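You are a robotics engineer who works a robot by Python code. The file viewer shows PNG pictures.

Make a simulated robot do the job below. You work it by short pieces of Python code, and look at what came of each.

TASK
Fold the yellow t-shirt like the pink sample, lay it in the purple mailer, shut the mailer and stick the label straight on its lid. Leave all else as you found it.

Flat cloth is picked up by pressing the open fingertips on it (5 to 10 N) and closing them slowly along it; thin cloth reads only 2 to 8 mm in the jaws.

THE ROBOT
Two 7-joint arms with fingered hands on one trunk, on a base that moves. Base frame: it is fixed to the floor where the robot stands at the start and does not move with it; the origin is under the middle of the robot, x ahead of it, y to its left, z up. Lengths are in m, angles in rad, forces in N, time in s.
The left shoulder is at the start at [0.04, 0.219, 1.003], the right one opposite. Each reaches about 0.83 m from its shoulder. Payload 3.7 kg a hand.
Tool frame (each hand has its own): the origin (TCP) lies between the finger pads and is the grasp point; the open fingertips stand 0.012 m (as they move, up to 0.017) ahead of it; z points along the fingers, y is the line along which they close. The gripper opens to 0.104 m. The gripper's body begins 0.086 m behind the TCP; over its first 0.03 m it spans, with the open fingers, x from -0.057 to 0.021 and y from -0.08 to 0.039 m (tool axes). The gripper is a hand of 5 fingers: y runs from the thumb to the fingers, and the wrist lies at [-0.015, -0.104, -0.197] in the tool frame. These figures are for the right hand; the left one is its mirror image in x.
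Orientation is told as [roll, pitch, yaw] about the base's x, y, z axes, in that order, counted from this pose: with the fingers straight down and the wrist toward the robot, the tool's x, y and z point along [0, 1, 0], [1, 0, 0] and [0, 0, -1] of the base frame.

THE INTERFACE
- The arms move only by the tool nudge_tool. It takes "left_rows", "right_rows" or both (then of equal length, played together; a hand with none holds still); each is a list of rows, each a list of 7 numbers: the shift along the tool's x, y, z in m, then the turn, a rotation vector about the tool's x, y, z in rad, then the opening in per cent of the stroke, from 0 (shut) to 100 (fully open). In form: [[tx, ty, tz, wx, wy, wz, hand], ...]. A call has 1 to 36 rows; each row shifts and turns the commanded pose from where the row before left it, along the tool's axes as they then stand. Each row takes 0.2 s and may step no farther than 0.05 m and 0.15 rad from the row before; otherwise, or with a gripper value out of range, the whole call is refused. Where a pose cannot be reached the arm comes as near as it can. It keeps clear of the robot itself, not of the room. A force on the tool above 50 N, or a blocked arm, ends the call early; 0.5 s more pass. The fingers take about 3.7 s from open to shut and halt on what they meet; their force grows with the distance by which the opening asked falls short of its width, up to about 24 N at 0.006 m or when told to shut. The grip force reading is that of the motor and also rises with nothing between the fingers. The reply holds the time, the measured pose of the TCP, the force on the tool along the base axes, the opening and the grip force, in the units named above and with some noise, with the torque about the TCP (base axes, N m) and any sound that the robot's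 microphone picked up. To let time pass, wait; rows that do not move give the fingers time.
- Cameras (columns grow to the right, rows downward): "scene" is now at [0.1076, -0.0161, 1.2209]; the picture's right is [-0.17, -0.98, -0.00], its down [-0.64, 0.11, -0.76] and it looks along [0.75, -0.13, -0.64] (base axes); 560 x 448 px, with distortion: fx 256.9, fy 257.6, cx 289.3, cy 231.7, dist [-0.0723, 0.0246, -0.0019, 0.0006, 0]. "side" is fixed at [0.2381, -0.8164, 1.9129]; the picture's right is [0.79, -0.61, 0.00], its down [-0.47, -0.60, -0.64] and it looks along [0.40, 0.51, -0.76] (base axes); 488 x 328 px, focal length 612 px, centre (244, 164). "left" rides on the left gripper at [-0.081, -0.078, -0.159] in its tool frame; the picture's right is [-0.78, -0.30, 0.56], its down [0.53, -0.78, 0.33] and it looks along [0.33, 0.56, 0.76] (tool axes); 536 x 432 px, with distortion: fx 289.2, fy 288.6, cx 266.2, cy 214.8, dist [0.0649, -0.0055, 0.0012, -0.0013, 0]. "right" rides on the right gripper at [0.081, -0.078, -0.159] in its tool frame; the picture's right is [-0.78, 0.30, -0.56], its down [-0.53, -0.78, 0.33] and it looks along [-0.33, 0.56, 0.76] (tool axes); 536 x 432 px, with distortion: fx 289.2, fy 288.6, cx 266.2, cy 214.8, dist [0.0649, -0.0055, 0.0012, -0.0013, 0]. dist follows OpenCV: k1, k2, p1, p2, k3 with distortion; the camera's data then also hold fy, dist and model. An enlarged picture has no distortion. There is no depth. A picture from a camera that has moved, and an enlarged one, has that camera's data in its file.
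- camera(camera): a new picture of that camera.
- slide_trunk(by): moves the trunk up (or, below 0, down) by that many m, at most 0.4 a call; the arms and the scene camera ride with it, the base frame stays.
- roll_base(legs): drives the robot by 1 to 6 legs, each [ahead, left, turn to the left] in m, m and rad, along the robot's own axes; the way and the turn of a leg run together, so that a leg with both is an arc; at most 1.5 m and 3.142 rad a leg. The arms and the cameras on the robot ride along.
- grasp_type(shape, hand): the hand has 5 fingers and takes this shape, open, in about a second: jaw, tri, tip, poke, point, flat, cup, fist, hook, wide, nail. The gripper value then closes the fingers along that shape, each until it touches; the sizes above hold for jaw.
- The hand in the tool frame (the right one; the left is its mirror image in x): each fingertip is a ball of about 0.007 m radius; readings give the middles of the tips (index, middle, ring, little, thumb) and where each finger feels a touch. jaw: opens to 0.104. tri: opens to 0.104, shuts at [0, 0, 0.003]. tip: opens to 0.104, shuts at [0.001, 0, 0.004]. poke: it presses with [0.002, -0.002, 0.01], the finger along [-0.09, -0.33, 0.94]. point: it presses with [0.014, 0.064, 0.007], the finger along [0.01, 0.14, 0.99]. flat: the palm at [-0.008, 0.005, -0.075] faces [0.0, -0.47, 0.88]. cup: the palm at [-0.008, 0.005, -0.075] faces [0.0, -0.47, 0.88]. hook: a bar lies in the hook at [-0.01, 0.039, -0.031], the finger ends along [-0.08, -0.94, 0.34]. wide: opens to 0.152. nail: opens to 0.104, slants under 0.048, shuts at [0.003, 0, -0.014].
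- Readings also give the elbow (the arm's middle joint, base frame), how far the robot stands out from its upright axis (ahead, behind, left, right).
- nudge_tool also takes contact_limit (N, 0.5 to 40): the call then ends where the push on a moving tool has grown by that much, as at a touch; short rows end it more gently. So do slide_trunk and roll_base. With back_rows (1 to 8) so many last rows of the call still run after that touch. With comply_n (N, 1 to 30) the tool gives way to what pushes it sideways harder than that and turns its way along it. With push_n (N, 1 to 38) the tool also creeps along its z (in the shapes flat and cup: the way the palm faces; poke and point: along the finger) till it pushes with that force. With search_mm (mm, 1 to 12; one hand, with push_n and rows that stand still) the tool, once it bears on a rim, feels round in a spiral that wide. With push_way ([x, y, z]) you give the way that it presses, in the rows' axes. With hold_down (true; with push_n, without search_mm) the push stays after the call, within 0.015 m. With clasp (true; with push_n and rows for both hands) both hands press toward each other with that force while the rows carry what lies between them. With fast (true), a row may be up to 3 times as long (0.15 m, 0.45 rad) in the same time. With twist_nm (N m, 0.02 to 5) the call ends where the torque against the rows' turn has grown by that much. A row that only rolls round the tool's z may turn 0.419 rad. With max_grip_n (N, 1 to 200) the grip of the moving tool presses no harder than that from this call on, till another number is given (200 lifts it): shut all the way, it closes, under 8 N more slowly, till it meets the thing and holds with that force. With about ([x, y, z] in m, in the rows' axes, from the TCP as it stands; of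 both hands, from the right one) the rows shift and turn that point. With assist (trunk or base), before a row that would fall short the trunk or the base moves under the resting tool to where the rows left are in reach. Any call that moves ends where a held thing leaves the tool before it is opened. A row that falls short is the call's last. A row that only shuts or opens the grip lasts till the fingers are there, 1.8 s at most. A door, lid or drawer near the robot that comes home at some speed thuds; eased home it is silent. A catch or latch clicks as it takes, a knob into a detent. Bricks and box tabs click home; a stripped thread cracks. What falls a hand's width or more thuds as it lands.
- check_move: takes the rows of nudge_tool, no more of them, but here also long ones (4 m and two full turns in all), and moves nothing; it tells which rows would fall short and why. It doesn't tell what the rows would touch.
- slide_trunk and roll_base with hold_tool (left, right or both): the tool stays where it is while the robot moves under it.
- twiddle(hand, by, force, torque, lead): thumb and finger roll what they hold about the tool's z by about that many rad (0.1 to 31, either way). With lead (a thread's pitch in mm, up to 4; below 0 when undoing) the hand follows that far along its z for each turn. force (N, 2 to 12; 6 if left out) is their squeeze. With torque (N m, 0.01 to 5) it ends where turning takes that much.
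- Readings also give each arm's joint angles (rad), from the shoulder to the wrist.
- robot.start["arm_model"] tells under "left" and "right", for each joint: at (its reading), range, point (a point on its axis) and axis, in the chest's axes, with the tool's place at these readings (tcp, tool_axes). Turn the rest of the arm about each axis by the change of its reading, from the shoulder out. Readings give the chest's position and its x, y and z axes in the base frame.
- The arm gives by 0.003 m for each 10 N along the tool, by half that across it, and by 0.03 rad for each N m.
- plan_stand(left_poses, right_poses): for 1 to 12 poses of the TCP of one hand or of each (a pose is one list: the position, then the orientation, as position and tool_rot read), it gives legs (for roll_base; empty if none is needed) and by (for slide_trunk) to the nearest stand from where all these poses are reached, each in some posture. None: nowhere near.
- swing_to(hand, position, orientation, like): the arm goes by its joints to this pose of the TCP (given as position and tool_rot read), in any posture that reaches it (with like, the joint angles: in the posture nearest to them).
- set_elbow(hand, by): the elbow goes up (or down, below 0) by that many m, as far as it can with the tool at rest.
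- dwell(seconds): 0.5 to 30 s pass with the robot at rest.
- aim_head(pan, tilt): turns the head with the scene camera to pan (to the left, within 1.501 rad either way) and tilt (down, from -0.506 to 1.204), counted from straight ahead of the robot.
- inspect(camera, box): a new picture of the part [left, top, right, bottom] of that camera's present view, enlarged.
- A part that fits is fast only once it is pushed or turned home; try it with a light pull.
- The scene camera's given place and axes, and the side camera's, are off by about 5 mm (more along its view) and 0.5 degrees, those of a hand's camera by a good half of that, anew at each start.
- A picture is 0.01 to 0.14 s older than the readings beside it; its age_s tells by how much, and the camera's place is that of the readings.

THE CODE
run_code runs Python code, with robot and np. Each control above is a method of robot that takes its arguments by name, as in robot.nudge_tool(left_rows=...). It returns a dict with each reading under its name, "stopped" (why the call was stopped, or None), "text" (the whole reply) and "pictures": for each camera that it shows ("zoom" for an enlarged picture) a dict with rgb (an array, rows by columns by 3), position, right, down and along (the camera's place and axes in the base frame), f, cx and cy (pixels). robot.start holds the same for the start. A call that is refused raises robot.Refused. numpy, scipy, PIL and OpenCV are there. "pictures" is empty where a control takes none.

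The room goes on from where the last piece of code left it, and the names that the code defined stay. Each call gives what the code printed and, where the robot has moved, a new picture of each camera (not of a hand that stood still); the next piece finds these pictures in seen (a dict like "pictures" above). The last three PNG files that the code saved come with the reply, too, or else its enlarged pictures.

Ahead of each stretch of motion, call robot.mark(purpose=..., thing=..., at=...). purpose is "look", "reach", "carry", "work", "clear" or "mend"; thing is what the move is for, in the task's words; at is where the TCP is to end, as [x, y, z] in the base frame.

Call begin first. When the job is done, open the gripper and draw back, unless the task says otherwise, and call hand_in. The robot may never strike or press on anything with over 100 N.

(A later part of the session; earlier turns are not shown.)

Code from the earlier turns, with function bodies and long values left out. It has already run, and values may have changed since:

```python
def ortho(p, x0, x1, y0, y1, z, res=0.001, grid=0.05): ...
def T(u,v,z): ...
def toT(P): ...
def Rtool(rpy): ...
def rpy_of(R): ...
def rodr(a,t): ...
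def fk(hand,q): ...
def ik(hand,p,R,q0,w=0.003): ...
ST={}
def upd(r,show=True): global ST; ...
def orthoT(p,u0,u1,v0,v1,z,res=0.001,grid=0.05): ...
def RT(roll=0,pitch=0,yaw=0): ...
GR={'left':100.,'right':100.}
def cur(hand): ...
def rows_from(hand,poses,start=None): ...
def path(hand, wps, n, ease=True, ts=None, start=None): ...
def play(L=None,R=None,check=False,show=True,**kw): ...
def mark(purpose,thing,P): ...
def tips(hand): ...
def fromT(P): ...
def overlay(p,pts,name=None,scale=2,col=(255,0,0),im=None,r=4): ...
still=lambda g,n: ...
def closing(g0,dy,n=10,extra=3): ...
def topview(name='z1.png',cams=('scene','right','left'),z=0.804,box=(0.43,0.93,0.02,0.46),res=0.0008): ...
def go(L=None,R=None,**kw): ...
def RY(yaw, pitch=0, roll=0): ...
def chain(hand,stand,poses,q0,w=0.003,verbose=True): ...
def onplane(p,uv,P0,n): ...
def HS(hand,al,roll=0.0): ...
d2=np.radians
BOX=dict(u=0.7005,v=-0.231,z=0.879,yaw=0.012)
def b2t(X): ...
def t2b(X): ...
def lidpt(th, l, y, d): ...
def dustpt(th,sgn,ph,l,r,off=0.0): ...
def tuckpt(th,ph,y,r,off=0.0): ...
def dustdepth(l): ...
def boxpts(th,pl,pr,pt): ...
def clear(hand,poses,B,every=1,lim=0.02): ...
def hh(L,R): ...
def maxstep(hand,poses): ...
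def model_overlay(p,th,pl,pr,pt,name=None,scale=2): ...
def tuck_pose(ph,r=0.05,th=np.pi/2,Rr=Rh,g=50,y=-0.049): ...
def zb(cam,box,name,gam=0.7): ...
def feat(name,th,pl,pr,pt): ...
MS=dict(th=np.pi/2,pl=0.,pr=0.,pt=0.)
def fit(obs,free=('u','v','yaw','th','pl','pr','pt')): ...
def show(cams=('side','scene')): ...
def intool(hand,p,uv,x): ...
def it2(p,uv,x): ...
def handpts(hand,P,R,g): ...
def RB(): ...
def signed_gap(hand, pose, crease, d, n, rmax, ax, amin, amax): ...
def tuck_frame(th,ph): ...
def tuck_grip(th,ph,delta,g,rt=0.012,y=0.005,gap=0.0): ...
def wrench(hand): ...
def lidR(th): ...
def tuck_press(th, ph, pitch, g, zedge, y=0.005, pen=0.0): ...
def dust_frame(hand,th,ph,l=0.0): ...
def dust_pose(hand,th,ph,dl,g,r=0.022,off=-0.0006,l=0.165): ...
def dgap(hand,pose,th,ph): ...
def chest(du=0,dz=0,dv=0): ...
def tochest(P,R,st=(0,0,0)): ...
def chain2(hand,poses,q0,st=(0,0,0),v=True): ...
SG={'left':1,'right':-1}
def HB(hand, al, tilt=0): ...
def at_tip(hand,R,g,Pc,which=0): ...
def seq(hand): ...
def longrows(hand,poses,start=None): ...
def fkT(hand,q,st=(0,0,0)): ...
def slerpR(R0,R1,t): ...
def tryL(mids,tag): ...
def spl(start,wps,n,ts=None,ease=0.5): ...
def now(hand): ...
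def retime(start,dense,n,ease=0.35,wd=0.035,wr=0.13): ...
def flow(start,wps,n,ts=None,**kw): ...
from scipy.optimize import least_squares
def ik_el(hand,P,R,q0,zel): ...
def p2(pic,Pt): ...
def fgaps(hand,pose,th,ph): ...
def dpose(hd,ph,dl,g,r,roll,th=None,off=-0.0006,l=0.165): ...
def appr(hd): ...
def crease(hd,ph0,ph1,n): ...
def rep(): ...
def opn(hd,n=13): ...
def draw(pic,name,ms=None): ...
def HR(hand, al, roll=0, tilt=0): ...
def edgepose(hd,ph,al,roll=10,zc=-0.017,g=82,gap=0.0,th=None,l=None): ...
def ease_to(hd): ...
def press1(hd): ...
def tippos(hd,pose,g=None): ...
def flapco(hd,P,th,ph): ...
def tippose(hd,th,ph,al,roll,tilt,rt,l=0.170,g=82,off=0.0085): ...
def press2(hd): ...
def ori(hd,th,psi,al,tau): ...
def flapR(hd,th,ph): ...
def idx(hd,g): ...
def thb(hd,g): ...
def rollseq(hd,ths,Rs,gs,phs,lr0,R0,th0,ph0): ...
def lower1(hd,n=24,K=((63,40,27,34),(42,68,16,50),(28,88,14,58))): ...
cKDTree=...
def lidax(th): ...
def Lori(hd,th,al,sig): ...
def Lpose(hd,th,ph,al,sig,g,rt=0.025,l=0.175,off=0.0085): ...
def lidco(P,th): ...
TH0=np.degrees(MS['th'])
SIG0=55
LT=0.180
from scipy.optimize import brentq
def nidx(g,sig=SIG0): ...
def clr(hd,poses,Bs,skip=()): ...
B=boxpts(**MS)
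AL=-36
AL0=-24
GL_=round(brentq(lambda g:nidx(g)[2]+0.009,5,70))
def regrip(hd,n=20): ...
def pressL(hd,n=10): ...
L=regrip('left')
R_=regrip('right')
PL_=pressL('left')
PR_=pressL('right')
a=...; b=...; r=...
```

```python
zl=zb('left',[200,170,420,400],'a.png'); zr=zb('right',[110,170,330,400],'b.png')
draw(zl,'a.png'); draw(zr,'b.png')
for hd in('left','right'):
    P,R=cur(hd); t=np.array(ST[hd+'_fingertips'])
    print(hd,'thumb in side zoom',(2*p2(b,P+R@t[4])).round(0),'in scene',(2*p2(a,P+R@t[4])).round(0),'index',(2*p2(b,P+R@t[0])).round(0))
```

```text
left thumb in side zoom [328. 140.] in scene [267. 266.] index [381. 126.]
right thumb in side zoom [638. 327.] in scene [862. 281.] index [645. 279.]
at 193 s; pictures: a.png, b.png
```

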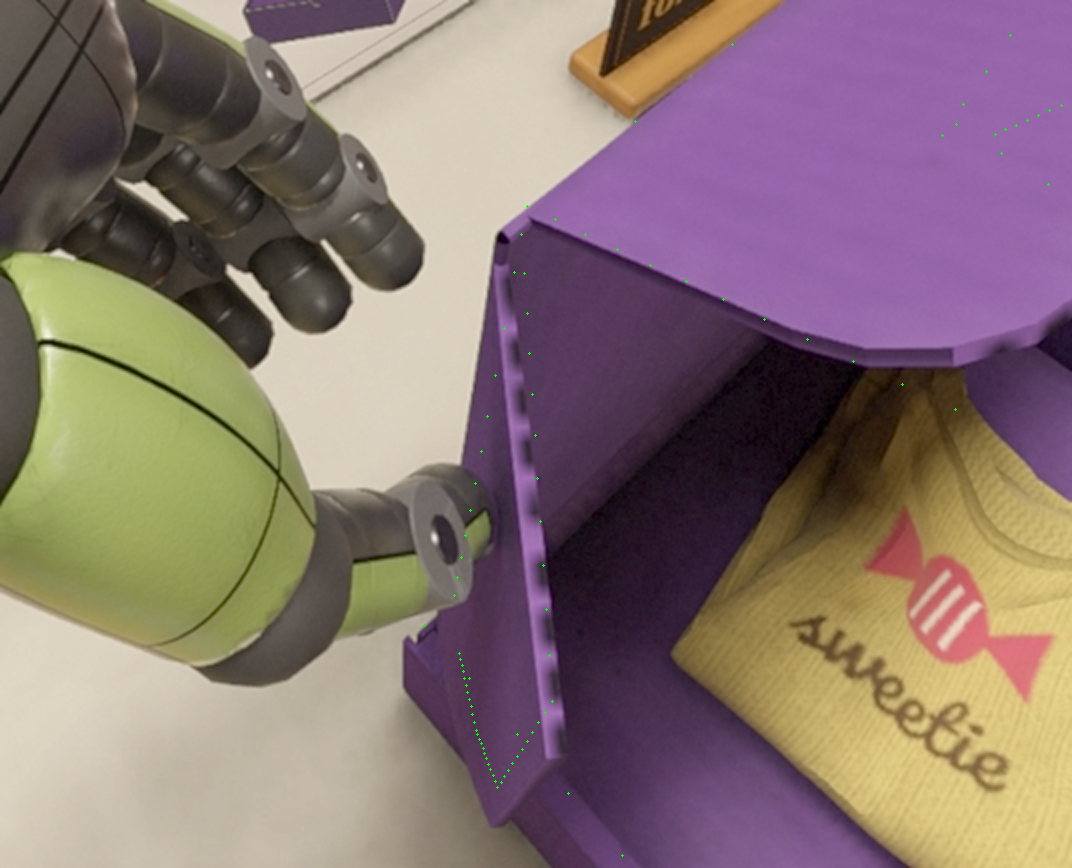

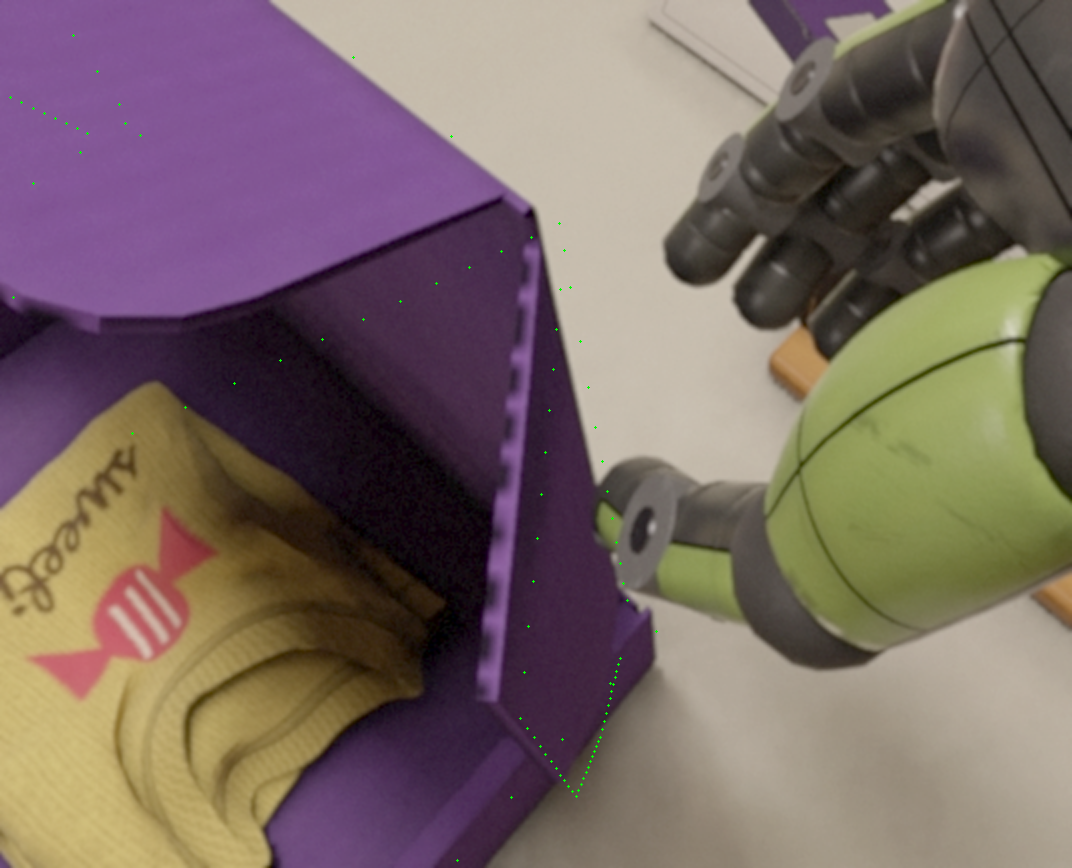

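```python
def onzT(pic,px,z):
    f=least_squares(lambda x:2*p2(pic,np.array([x[0],x[1],z]))+0.5-np.array(px),[0.7,-0.25 if pic is None else toT(np.array(pic['position']))[1]])
    return np.array([f.x[0],f.x[1],z])
for hd,pic,c,t in(('left',zl,(506,237),(555,752)),('right',zr,(528,210),(487,697))):
    s=SG[hd]; ph=MS['pl' if hd=='left' else 'pr']
    for nm,px,M in(('corner',c,lidpt(MS['th'],0.218,s*0.1355,0)),('tip',t,dustpt(MS['th'],s,ph,0.185,0.063))):
        for dz in(0,-0.003):
            print(hd,nm,dz,(t2b(onzT(pic,px,M[2]+dz))-t2b(M)).round(4))
```

```text
left corner 0 [-0.002  0.006  0.   ]
left corner -0.003 [-0.001  0.005 -0.003]
left tip 0 [-0.005  0.004  0.   ]
left tip -0.003 [-0.005  0.004 -0.003]
right corner 0 [-0.002  0.005  0.   ]
right corner -0.003 [-0.     0.007 -0.003]
right tip 0 [-0.001  0.006  0.   ]
right tip -0.003 [-0.001  0.006 -0.003]
at 193 s; pictures: none, as the robot has not moved
```

```python
BOX['v']+=0.005; BOX['u']-=0.0015; MS['pl']=MS['pr']=d2(51)
PL_=pressL('left',10); PR_=pressL('right',10)
PL_=[ (0.5*(cur('left')[0]+PL_[0][0]),PL_[0][1],GL_)]+PL_; PR_=[(0.5*(cur('right')[0]+PR_[0][0]),PR_[0][1],GL_)]+PR_
mark('work','side flaps of the purple mailer',PR_[-1][0])
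r=go(PL_,PR_); rep()
MS['pl']=MS['pr']=d2(100)
zl=zb('left',[200,170,420,400],'a.png'); zr=zb('right',[110,170,330,400],'b.png'); c=zb('scene',[190,60,460,305],'c.png')
draw(zl,'a.png'); draw(zr,'b.png'); draw(c,'c.png')
```

```text
t=195.3 stopped=None
 left T=[ 0.7   -0.116  1.062] rot=[-0.604 -0.006 -0.419] F=[0.2, 3.3, 0.6] w=0.0333 g=0.1
 right T=[ 0.71  -0.371  1.061] rot=[ 0.607 -0.011  0.839] F=[0.4, -2.2, 0.5] w=0.0340 g=0.0
  | left_touch: [-, -, -, -, [-0.0032, -0.0282, 0.0116]] | right_touch: [-, -, -, -, [0.0026, -0.0287, 0.0122]] | left joints allow a turn about the tool's z of: [0.698, -1.745] | right joints allow a turn about the tool's z of: [1.745, -0.349]
left q [ 1.34  0.4  -0.53  1.08  1.45 -1.61  0.15] box [-0.007  0.128  0.183] w (array([0.9 , 3.18, 0.6 ]), array([ 0.006,  0.029, -0.12 ])) touch [None, None, None, None, [-0.0032, -0.0282, 0.0116]]
right q [ 1.44  0.4  -0.61  0.86  1.56 -1.63 -0.05] box [-0.008 -0.128  0.182] w (array([-0.08, -2.23,  0.5 ]), array([-0.059,  0.013,  0.05 ])) touch [None, None, None, None, [0.0026, -0.0287, 0.0122]]
at 195 s; pictures: scene, right, left, side, a.png, b.png, c.png
```

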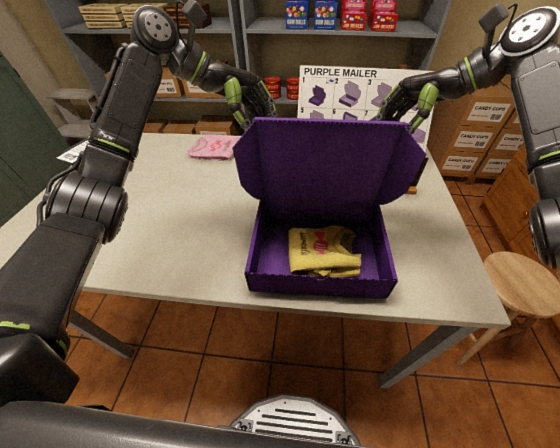

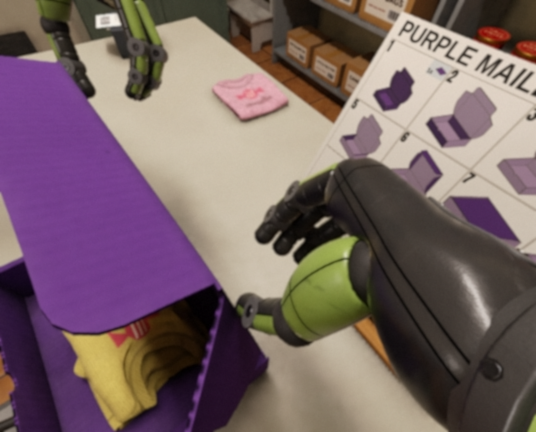

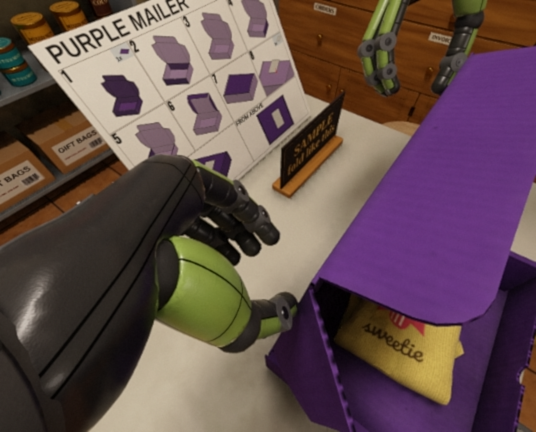

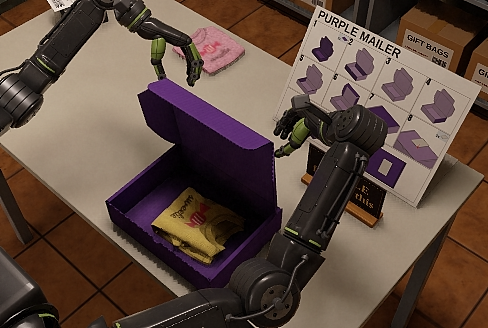

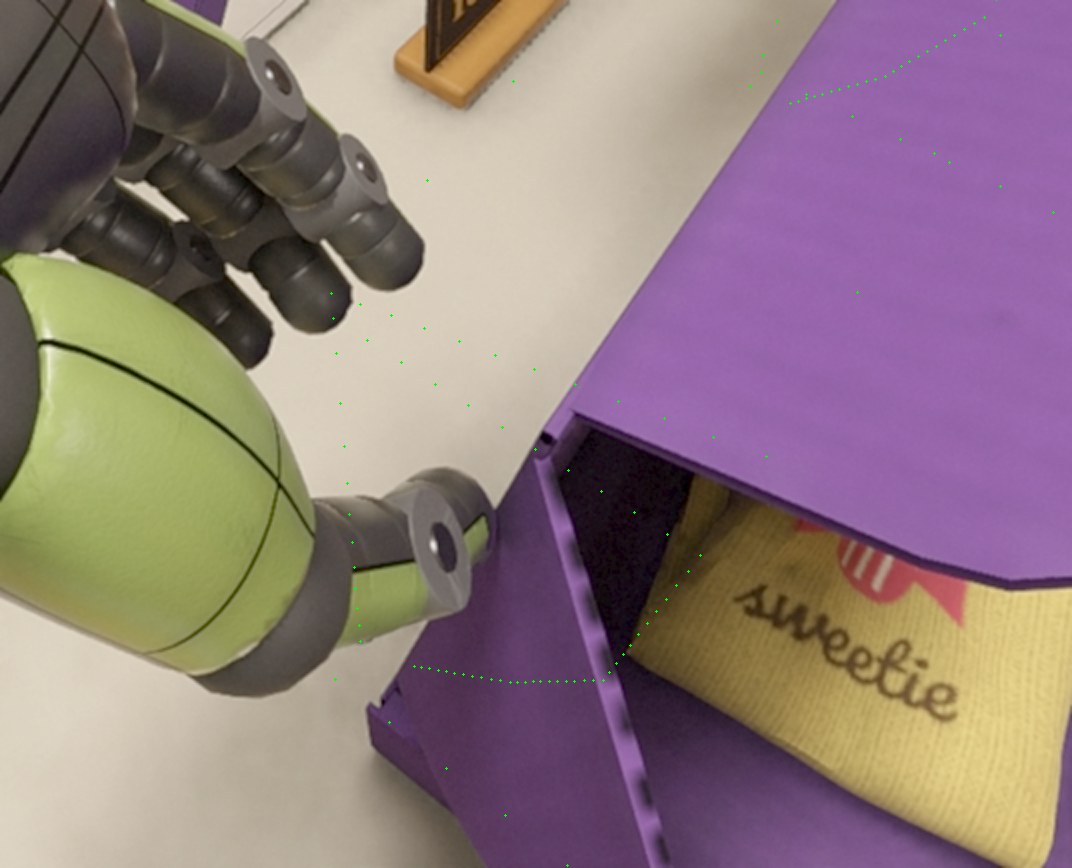

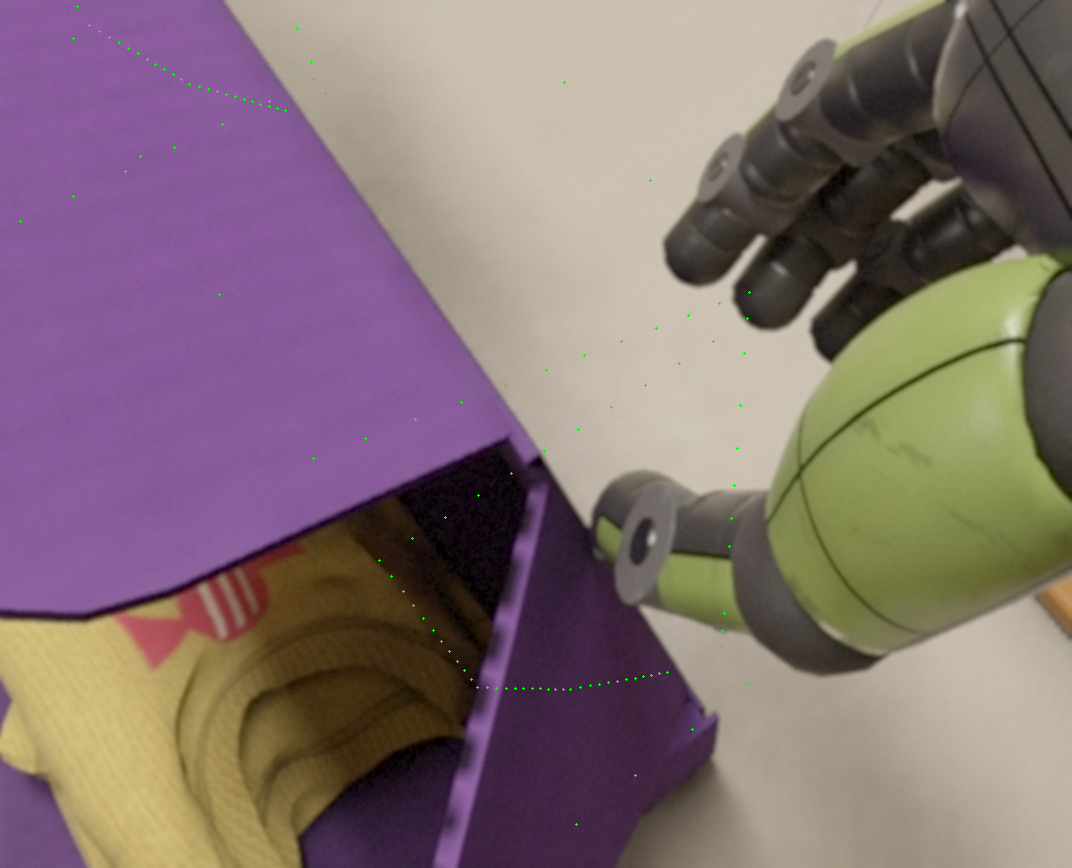

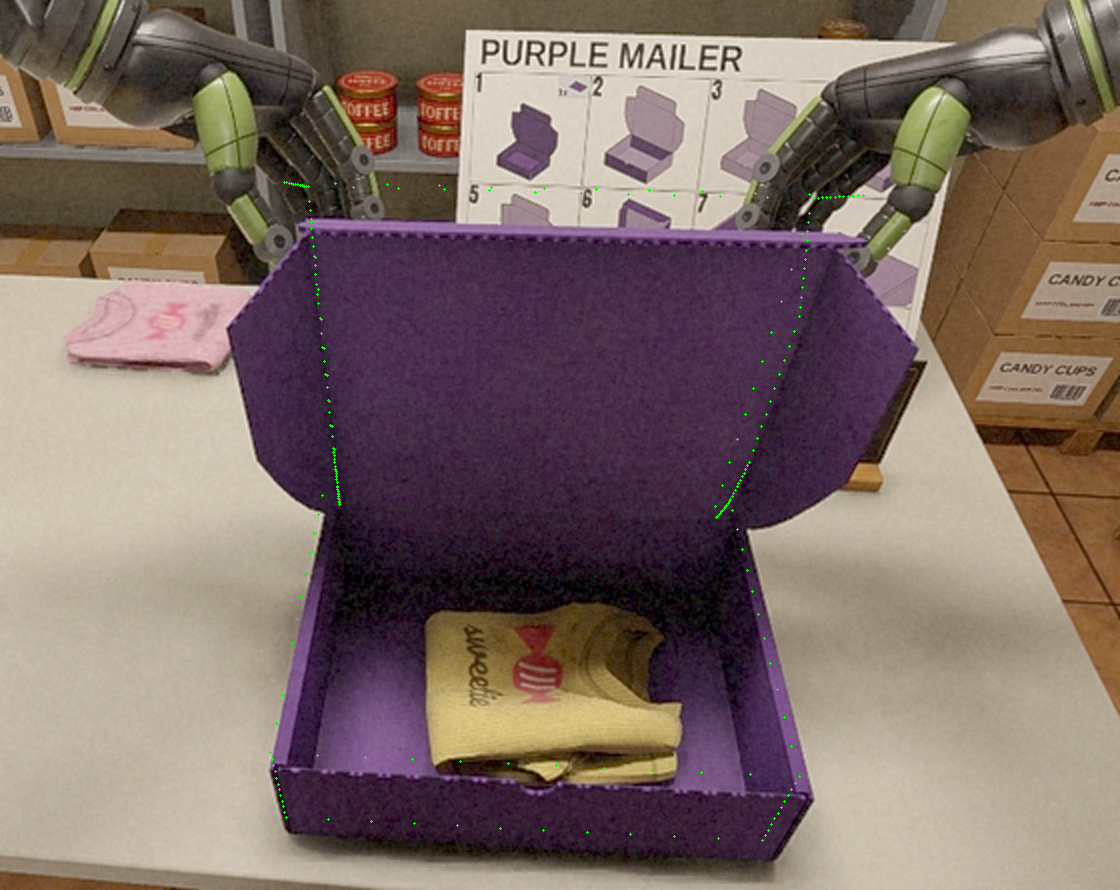

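```python
b=zb('side',[100,50,320,310],'b.png')
obs=[(c,'FLt',(272,765)),(c,'FRt',(814,796)),(c,'FLb',(286,831)),(c,'FRb',(778,858)),(c,'Ltip',(227,330)),(c,'Rtip',(917,346))]
print(ST['left_fingertips'],ST['right_fingertips'])
```

```text
[[-0.0064, 0.0232, 0.0045], [0.011, 0.0233, 0.0036], [0.0271, 0.0229, -0.0001], [0.0418, 0.026, -0.0116], [0.0013, -0.0255, 0.003]] [[0.0062, 0.0224, 0.0037], [-0.0112, 0.0238, 0.0038], [-0.0275, 0.0241, 0.0004], [-0.0422, 0.0262, -0.0117], [-0.0013, -0.0264, 0.0034]]
at 195 s; pictures: b.png
```

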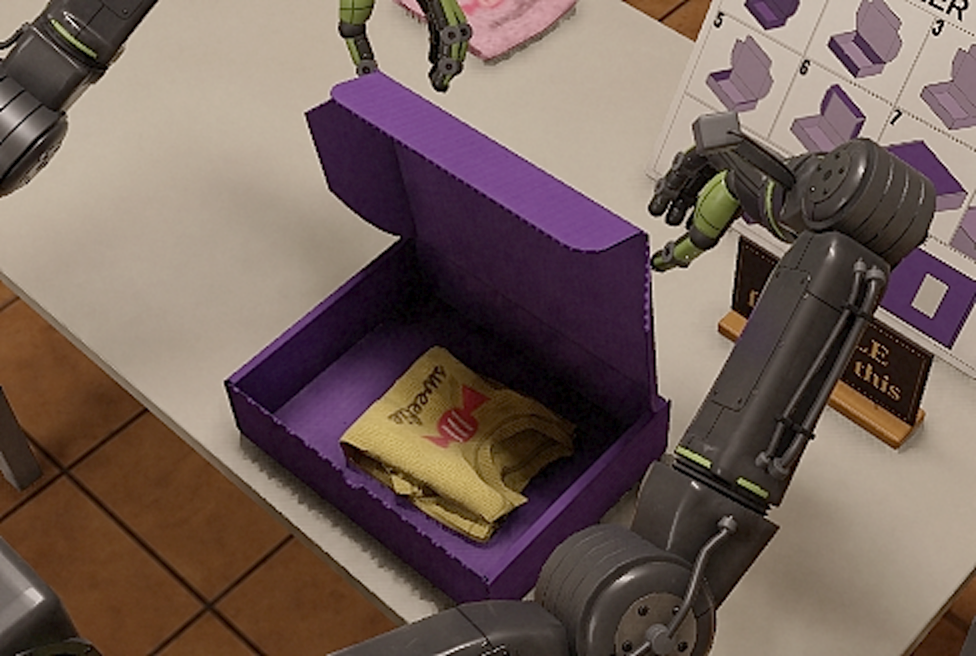

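```python
obs+=[(b,'FLt',(224,382)),(b,'FLb',(238,432)),(b,'FRt',(489,581)),(b,'BRt',(668,400)),(b,'BRb',(666,455)),(b,'TL',(376,70)),(b,'TR',(648,233)),(b,'Ltip',(305,112))]
fit(obs,free=('u','v','yaw','th','pl','pr'))
fit([(zl,'TL',(548,440)),(zr,'TR',(540,462))]+obs,free=('u','v','yaw','th','pl','pr'))
for hd,pic,cc in(('left',zl,(548,440)),('right',zr,(540,462))):
    M=lidpt(MS['th'],0.218,SG[hd]*0.1355,0); print(hd,(t2b(onzT(pic,cc,M[2]-0.0015))-t2b(M)).round(4))
    P,R=cur(hd); t=np.array(ST[hd+'_fingertips'])
    print(' thumb',flapco(hd,P+R@t[4],MS['th'],MS['pl' if hd=='left' else 'pr']),'index',lidco(P+R@t[0],np.degrees(MS['th'])))
r=robot.dwell(seconds=0.5); upd(r); rep()
```

```text
u 0.6987 v -0.2500 yaw 2.0 | th 83.0 pl 52.2 pr 50.9 pt 65.0 {'FLt0': 4.9, 'FRt1': 2.8, 'FLb2': 4.7, 'FRb3': 3.7, 'Ltip4': 1.3, 'Rtip5': 3.8, 'FLt6': 3.5, 'FLb7': 3.3, 'FRt8': 0.6, 'BRt9': 2.1, 'BRb10': 5.8, 'TL11': 2.3, 'TR12': 1.7, 'Ltip13': 1.7}
u 0.6988 v -0.2491 yaw 2.1 | th 83.2 pl 53.1 pr 50.2 pt 65.0 {'TL0': 5.2, 'TR1': 2.4, 'FLt2': 4.9, 'FRt3': 2.4, 'FLb4': 4.6, 'FRb5': 3.7, 'Ltip6': 1.3, 'Rtip7': 2.6, 'FLt8': 3.3, 'FLb9': 3.1, 'FRt10': 1.1, 'BRt11': 2.7, 'BRb12': 6.7, 'TL13': 3.0, 'TR14': 2.6, 'Ltip15': 1.5}
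left [ 0.001  0.005 -0.002]
 thumb [0.18  0.002 0.014] index [ 0.179  0.113 -0.042]
right [ 0.001  0.003 -0.002]
 thumb [ 0.179 -0.004  0.006] index [ 0.179 -0.104 -0.043]
t=195.8 stopped=None
 left T=[ 0.7   -0.116  1.062] rot=[-0.602 -0.005 -0.417] F=[0.1, 2.5, 0.2] w=0.0330 g=0.0
 right T=[ 0.71  -0.371  1.061] rot=[ 0.607 -0.01   0.841] F=[0.6, -2.4, 0.8] w=0.0337 g=0.0
  | left_mean force: [0.14, 2.46, 0.29] | left_touch: [-, -, -, -, [-0.0037, -0.027, 0.0111]] | right_mean force: [0.52, -2.08, 0.21] | right_touch: [-, -, -, -, [0.003, -0.027, 0.0117]]
left q [ 1.34  0.4  -0.53  1.08  1.45 -1.61  0.15] box [0.006 0.133 0.183] w (array([0.62, 2.42, 0.2 ]), array([-0.015,  0.024, -0.08 ])) touch [None, None, None, None, [-0.0037, -0.027, 0.0111]]
right q [ 1.43  0.4  -0.61  0.86  1.56 -1.63 -0.05] box [ 0.006 -0.122  0.182] w (array([ 0.08, -2.47,  0.8 ]), array([-0.039,  0.008,  0.05 ])) touch [None, None, None, None, [0.003, -0.027, 0.0117]]
at 196 s; pictures: scene, side
```

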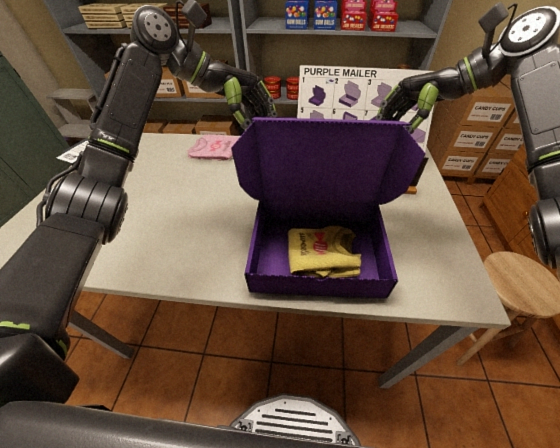

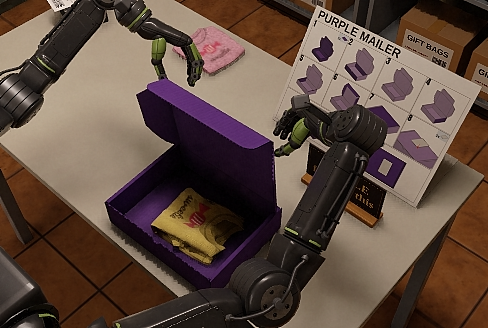

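```python
BOX['v']+=0.004; BOX['u']+=0.0005
TH0=89.2
def nidx2(g,al,sig,rt):
    p=Lpose('left',TH0,99,al,sig,g,rt,LT); return lidco(p[0]+p[1]@idx('left',g),TH0)
for al,sig in[(-45,72),(-45,80),(-52,72),(-52,80),(-60,72)]:
    g=round(brentq(lambda g:nidx2(g,al,sig,0.030)[2]+0.009,5,95))
    ph=np.linspace(51,99,5)
    S=[Lpose('left',TH0,p,al,sig,g,0.036-0.006*(p-51)/48,LT) for p in ph]
    n0=-S[0][1].T@flapR('left',d2(TH0),d2(51))[:,2]; n1=-S[-1][1].T@flapR('left',d2(TH0),d2(99))[:,2]
    print(al,sig,'g',g,'index',nidx2(g,al,sig,0.030),'thumb normal',n0.round(2),n1.round(2))
    clr('left',S,[boxpts(d2(TH0),d2(p),d2(p),MS['pt']) for p in ph],skip=('thumb tip','index tip'))
    for hd in('left','right'):
        S=[Lpose(hd,TH0,p,al,sig,g,0.033,LT) for p in(51,99)]+[Lpose(hd,t,99,al,sig+(42-sig)*(TH0-t)/(TH0-20),g,0.03,LT) for t in np.linspace(80,20,7)]
        q,e=chain2(hd,[('',p[0],p[1]) for p in S],ST[hd+'_joint angles'],v=False); print('   ',hd,round(e,4),'q4',q[:,3].min().round(2),q[:,3].max().round(2),'q6',q[:,5].min().round(2),q[0].round(2),q[-1].round(2))
```

```text
-45 72 g 46 index [ 0.181  0.091 -0.009] thumb normal [-0.95  0.1   0.31] [-0.56  0.81  0.18]
left {'lid': (0.009, 'index mid', 3), 'Lflap': (0.0068, 'thumb mid', 0), 'tuck': (0.011, 'thumb base', 4)}
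    left 0.0 q4 1.15 2.31 q6 -1.66 [ 1.4   0.41 -0.62  1.15  1.37 -1.66 -0.04] [ 0.15  0.76 -0.19  2.31  1.34 -0.75 -0.55]
    right 0.0 q4 0.97 2.17 q6 -1.66 [ 1.48  0.43 -0.69  0.97  1.47 -1.66 -0.24] [ 0.13  0.73 -0.01  2.17  1.67 -0.93 -0.85]
-45 80 g 46 index [ 0.18   0.09  -0.009] thumb normal [-0.98  0.1   0.17] [-0.58  0.81  0.1 ]
left {'lid': (0.0073, 'index mid', 3), 'Lflap': (0.0045, 'thumb mid', 0), 'tuck': (0.0055, 'thumb base', 4)}
    left 0.0 q4 1.25 2.33 q6 -1.64 [ 1.41  0.43 -0.67  1.25  1.3  -1.64 -0.03] [ 0.17  0.82 -0.24  2.32  1.34 -0.69 -0.53]
    right 0.0 q4 1.1 2.19 q6 -1.63 [ 1.47  0.46 -0.72  1.1   1.41 -1.63 -0.22] [ 0.13  0.77 -0.04  2.17  1.69 -0.88 -0.86]
-52 72 g 55 index [ 0.181  0.079 -0.009] thumb normal [-0.93  0.22  0.3 ] [-0.46  0.87  0.15]
left {'lid': (0.0075, 'index mid', 3), 'Lflap': (0.007, 'thumb mid', 4), 'tuck': (0.0083, 'thumb base', 4)}
    left 0.0 q4 1.04 2.32 q6 -1.69 [ 1.44  0.36 -0.62  1.04  1.41 -1.69 -0.18] [ 0.27  0.74 -0.24  2.32  1.28 -0.9  -0.5 ]
    right 0.0 q4 0.84 2.18 q6 -1.71 [ 1.52  0.37 -0.69  0.84  1.5  -1.71 -0.39] [ 0.23  0.77 -0.09  2.18  1.6  -0.99 -0.8 ]
-52 80 g 55 index [ 0.18   0.079 -0.009] thumb normal [-0.96  0.22  0.17] [-0.48  0.87  0.08]
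left {'lid': (0.0057, 'index mid', 3), 'Lflap': (0.0048, 'thumb mid', 0), 'tuck': (0.0035, 'thumb base', 4)}
    left 0.0 q4 1.17 2.32 q6 -1.66 [ 1.43  0.39 -0.66  1.17  1.35 -1.66 -0.17] [ 0.29  0.79 -0.28  2.32  1.28 -0.84 -0.48]
    right 0.0 q4 1.01 2.18 q6 -1.67 [ 1.49  0.42 -0.72  1.01  1.45 -1.67 -0.36] [ 0.24  0.81 -0.13  2.18  1.62 -0.94 -0.8 ]
-60 72 g 72 index [ 0.181  0.058 -0.009] thumb normal [-0.89  0.36  0.29] [-0.34  0.93  0.11]
left {'lid': (0.0058, 'index mid', 3), 'Lflap': (0.0051, 'thumb mid', 4), 'tuck': (0.0029, 'thumb base', 4)}
    left 0.0 q4 0.9 2.31 q6 -1.74 [ 1.48  0.3  -0.63  0.9   1.44 -1.74 -0.35] [ 0.42  0.7  -0.33  2.31  1.21 -1.06 -0.46]
    right 0.0001 q4 0.67 2.19 q6 -1.77 [ 1.57  0.29 -0.7   0.67  1.52 -1.77 -0.56] [ 0.37  0.78 -0.2   2.19  1.51 -1.08 -0.72]
at 196 s; pictures: none, as the robot has not moved
```

```python
AL=-47; GL_=round(brentq(lambda g:nidx2(g,AL,74,0.030)[2]+0.009,5,95)); print(GL_)
def reg2(hd,n=9):
    s=SG[hd]; P0,R0=cur(hd); T0=P0+R0@thb(hd,GR[hd])
    c=Lpose(hd,TH0,51,AL,82,GL_,0.038,LT,off=0.0085+0.005); T1=c[0]+c[1]@thb(hd,GL_); out=[]
    for t in np.linspace(0,1,n+1)[1:]:
        e=0.5*t+0.5*(0.5-0.5*np.cos(np.pi*t)); R=slerpR(R0,c[1],e); g=GR[hd]+(GL_-GR[hd])*e
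        d=RB().T@(T1-T0); Tt=T0+RB()@np.array([d[0]*e**2,d[1]*min(1,e*1.25),d[2]*e])
        out.append((Tt-R@thb(hd,g),R,g))
    print(hd,t2b(T0),t2b(T1)); return out
L=reg2('left'); R_=reg2('right'); print(maxstep('left',L))
Brel=boxpts(d2(TH0),d2(51),d2(51),MS['pt'])
clr('left',L,Brel,skip=('thumb',)); clr('right',R_,Brel,skip=('thumb',))
mark('mend','side flaps of the purple mailer',R_[-1][0])
r=go(L,R_); rep()
MS['th']=d2(TH0); MS['pl']=MS['pr']=d2(51)
zl=zb('left',[200,170,440,420],'a.png'); zr=zb('right',[96,170,336,420],'b.png'); c=zb('scene',[190,60,460,315],'c.png')
draw(zl,'a.png'); draw(zr,'b.png'); draw(c,'c.png')
```

```text
48
left [-0.015  0.142  0.181] [-0.024  0.17   0.18 ]
right [-0.014 -0.139  0.179] [-0.024 -0.17   0.18 ]
(np.float64(0.004), np.float64(0.072))
left {'lid': (0.0102, 'index tip', 8), 'Lflap': (0.0165, 'index tip', 6), 'tuck': (0.0188, 'index base', 8)}
right {'lid': (0.0102, 'index tip', 8), 'Rflap': (0.0165, 'index tip', 6), 'tuck': (0.0188, 'index base', 8)}
t=198.0 stopped=None
 left T=[ 0.693 -0.099  1.062] rot=[-0.132 -0.01  -0.606] F=[0.2, 0.3, 0.0] w=0.0492 g=0.1
 right T=[ 0.704 -0.391  1.062] rot=[ 0.122 -0.012  1.032] F=[-0.1, 0.0, 0.0] w=0.0498 g=0.0
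  | left joints allow a turn about the tool's z of: [0.873, -2.269] | right joints allow a turn about the tool's z of: [2.443, -0.698]
left q [ 1.41  0.44 -0.66  1.26  1.3  -1.66 -0.07] box [-0.001  0.146  0.183] w (array([0.26, 0.25, 0.  ]), array([-0.043,  0.04 , -0.04 ])) touch None
right q [ 1.48  0.48 -0.75  1.12  1.43 -1.62 -0.26] box [-0.    -0.146  0.183] w (array([-0.1 ,  0.02,  0.  ]), array([-0.01 ,  0.002, -0.01 ])) touch None
at 198 s; pictures: scene, right, left, side, a.png, b.png, c.png
```

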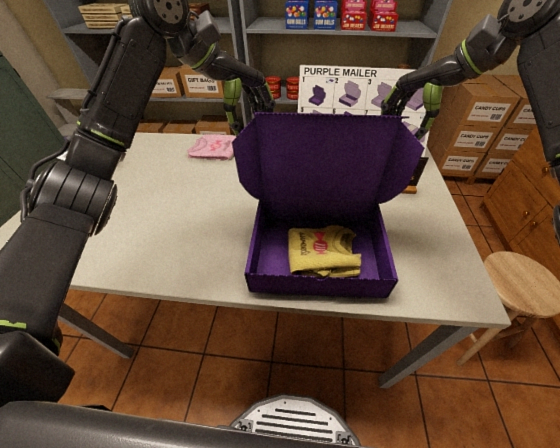

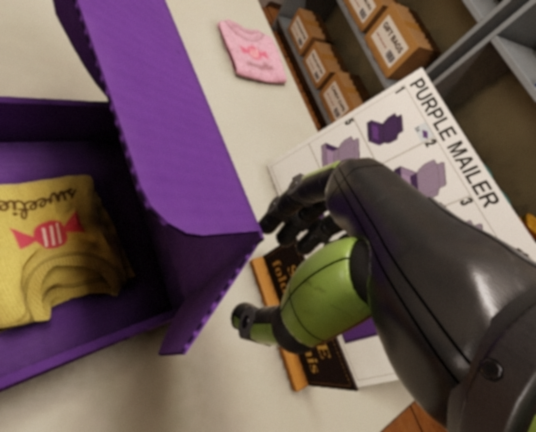

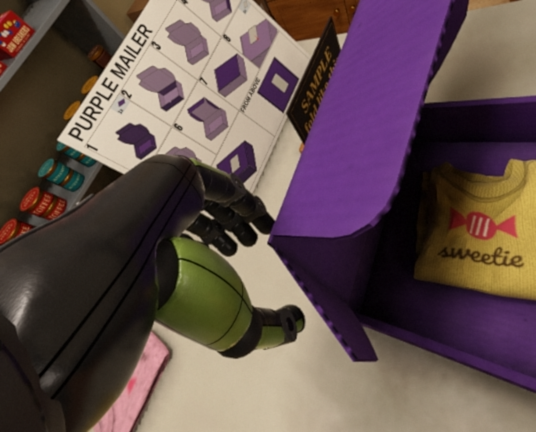

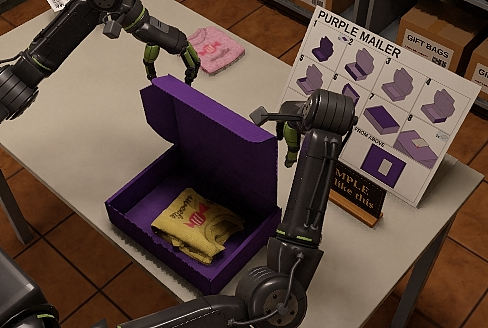

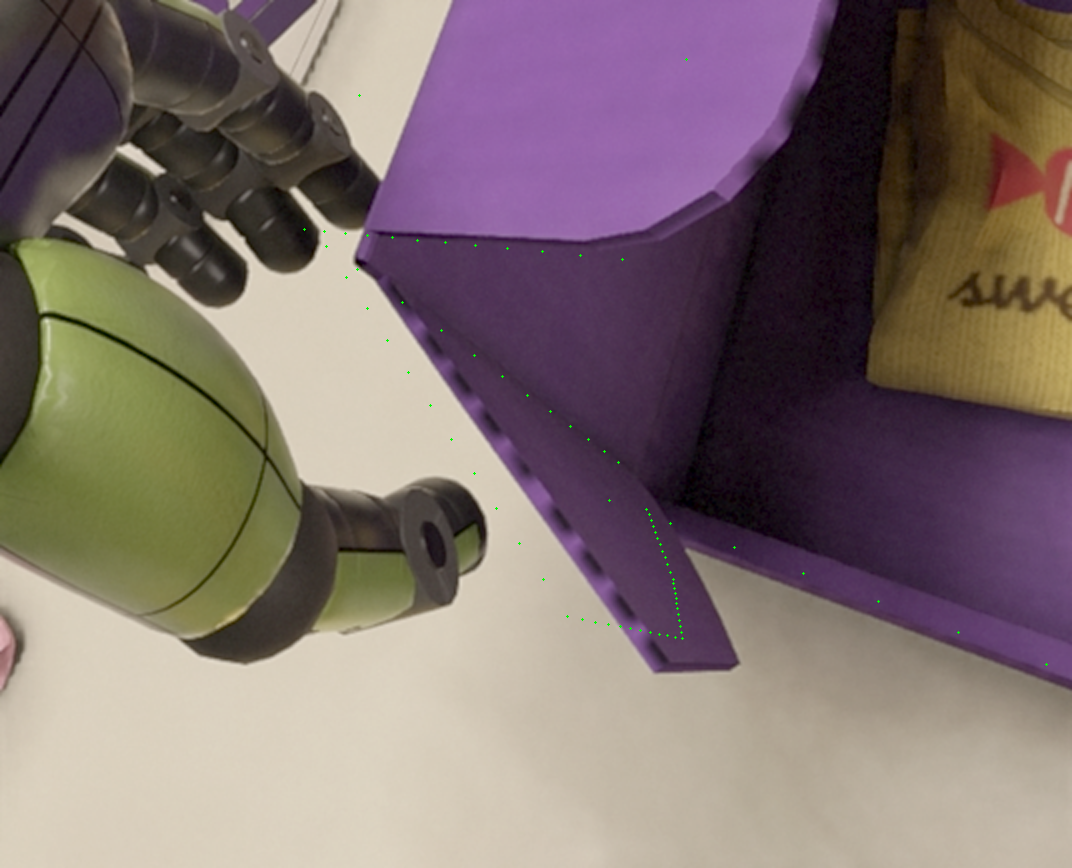

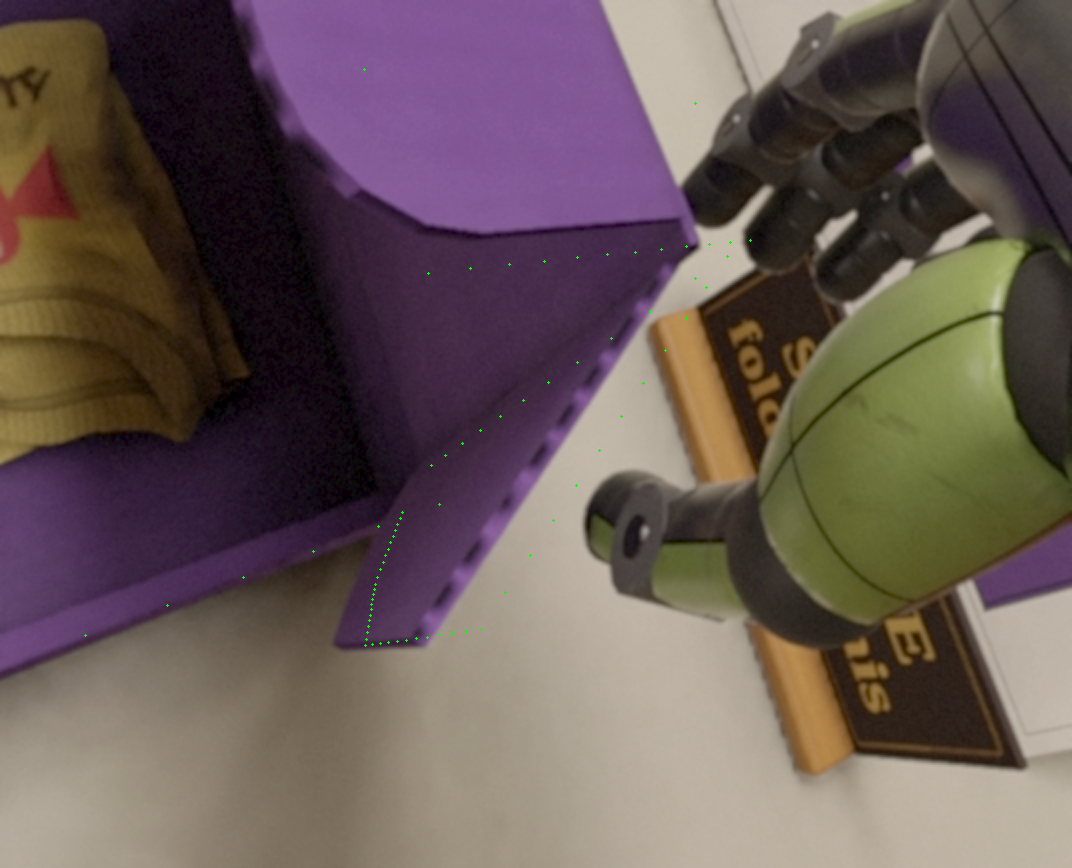

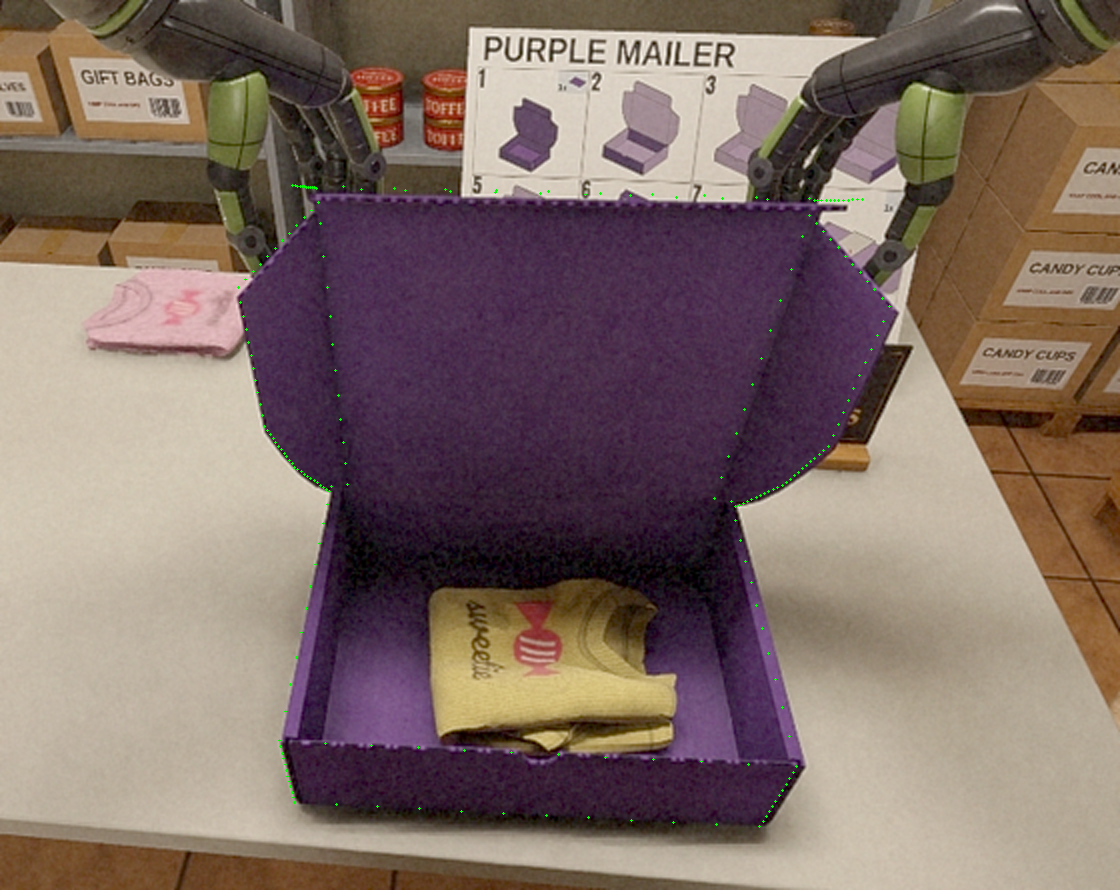

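```python
obs=[(zl,'TL',(362,262)),(zl,'Ltip',(660,666)),(zr,'TR',(695,246)),(zr,'Rtip',(423,641))]
fit(obs,free=('v','th','pl','pr'))
for hd,pic,cc,t in(('left',zl,(362,262),(660,666)),('right',zr,(695,246),(423,641))):
    s=SG[hd]; ph=MS['pl' if hd=='left' else 'pr']
    for nm,px,M in(('corner',cc,lidpt(MS['th'],0.218,s*0.1355,0)),('tip',t,dustpt(MS['th'],s,ph,0.185,0.063))):
        print(hd,nm,(t2b(onzT(pic,px,M[2]-0.0015))-t2b(M)).round(4))
```

```text
u 0.6993 v -0.2423 yaw 2.1 | th 86.1 pl 54.6 pr 49.2 pt 65.0 {'TL0': 0.5, 'Ltip1': 2.4, 'TR2': 2.3, 'Rtip3': 0.7}
left corner [ 0.001 -0.001 -0.002]
left tip [-0.001  0.002 -0.002]
right corner [ 0.003 -0.001 -0.002]
right tip [ 0.001  0.    -0.002]
at 198 s; pictures: none, as the robot has not moved
```

```python
TH0=86.6; MS['th']=d2(TH0); BOX['v']=-0.2427; LT=0.178
def Lp(hd,ph):
    s=(ph-51)/48
    return Lpose(hd,TH0,ph,AL,82-8*s,GL_,0.037-0.006*s,LT)
def app3(hd):
    ph0=54 if hd=='left' else 50; P=cur(hd)[0]; c=Lp(hd,ph0)
    return [(P+(c[0]-P)*t,c[1],GL_) for t in(0.3,0.7,1.0)]+[Lp(hd,p) for p in np.linspace(ph0,72,6)[1:]]
L=app3('left'); R_=app3('right')
mark('work','side flaps of the purple mailer',R_[-1][0])
r=go(L,R_); rep()
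MS['pl']=MS['pr']=d2(72)
zl=zb('left',[200,170,440,420],'a.png'); zr=zb('right',[96,170,336,420],'b.png')
draw(zl,'a.png'); draw(zr,'b.png')
```

```text
t=200.0 stopped=None
 left T=[ 0.676 -0.113  1.059] rot=[-0.157 -0.042 -0.606] F=[-0.4, 1.9, -0.4] w=0.0505 g=0.1
 right T=[ 0.686 -0.375  1.059] rot=[ 0.159 -0.038  1.033] F=[0.7, -1.8, -0.1] w=0.0512 g=0.0
  | left_touch: [-, -, -, -, [-0.0048, -0.031, 0.0038]] | right_touch: [-, -, -, -, [0.0047, -0.0322, 0.0043]] | left joints allow a turn about the tool's z of: [1.047, -2.443] | right joints allow a turn about the tool's z of: [2.443, -0.873]
left q [ 1.36  0.45 -0.64  1.37  1.31 -1.64  0.  ] box [-0.018  0.131  0.18 ] w (array([ 0.01,  1.94, -0.4 ]), array([-0.008,  0.012, -0.06 ])) touch [None, None, None, None, [-0.0048, -0.031, 0.0038]]
right q [ 1.43  0.5  -0.72  1.24  1.45 -1.61 -0.17] box [-0.018 -0.132  0.18 ] w (array([ 0.31, -1.91, -0.1 ]), array([-0.012, -0.008,  0.05 ])) touch [None, None, None, None, [0.0047, -0.0322, 0.0043]]
at 200 s; pictures: scene, right, left, side, a.png, b.png
```

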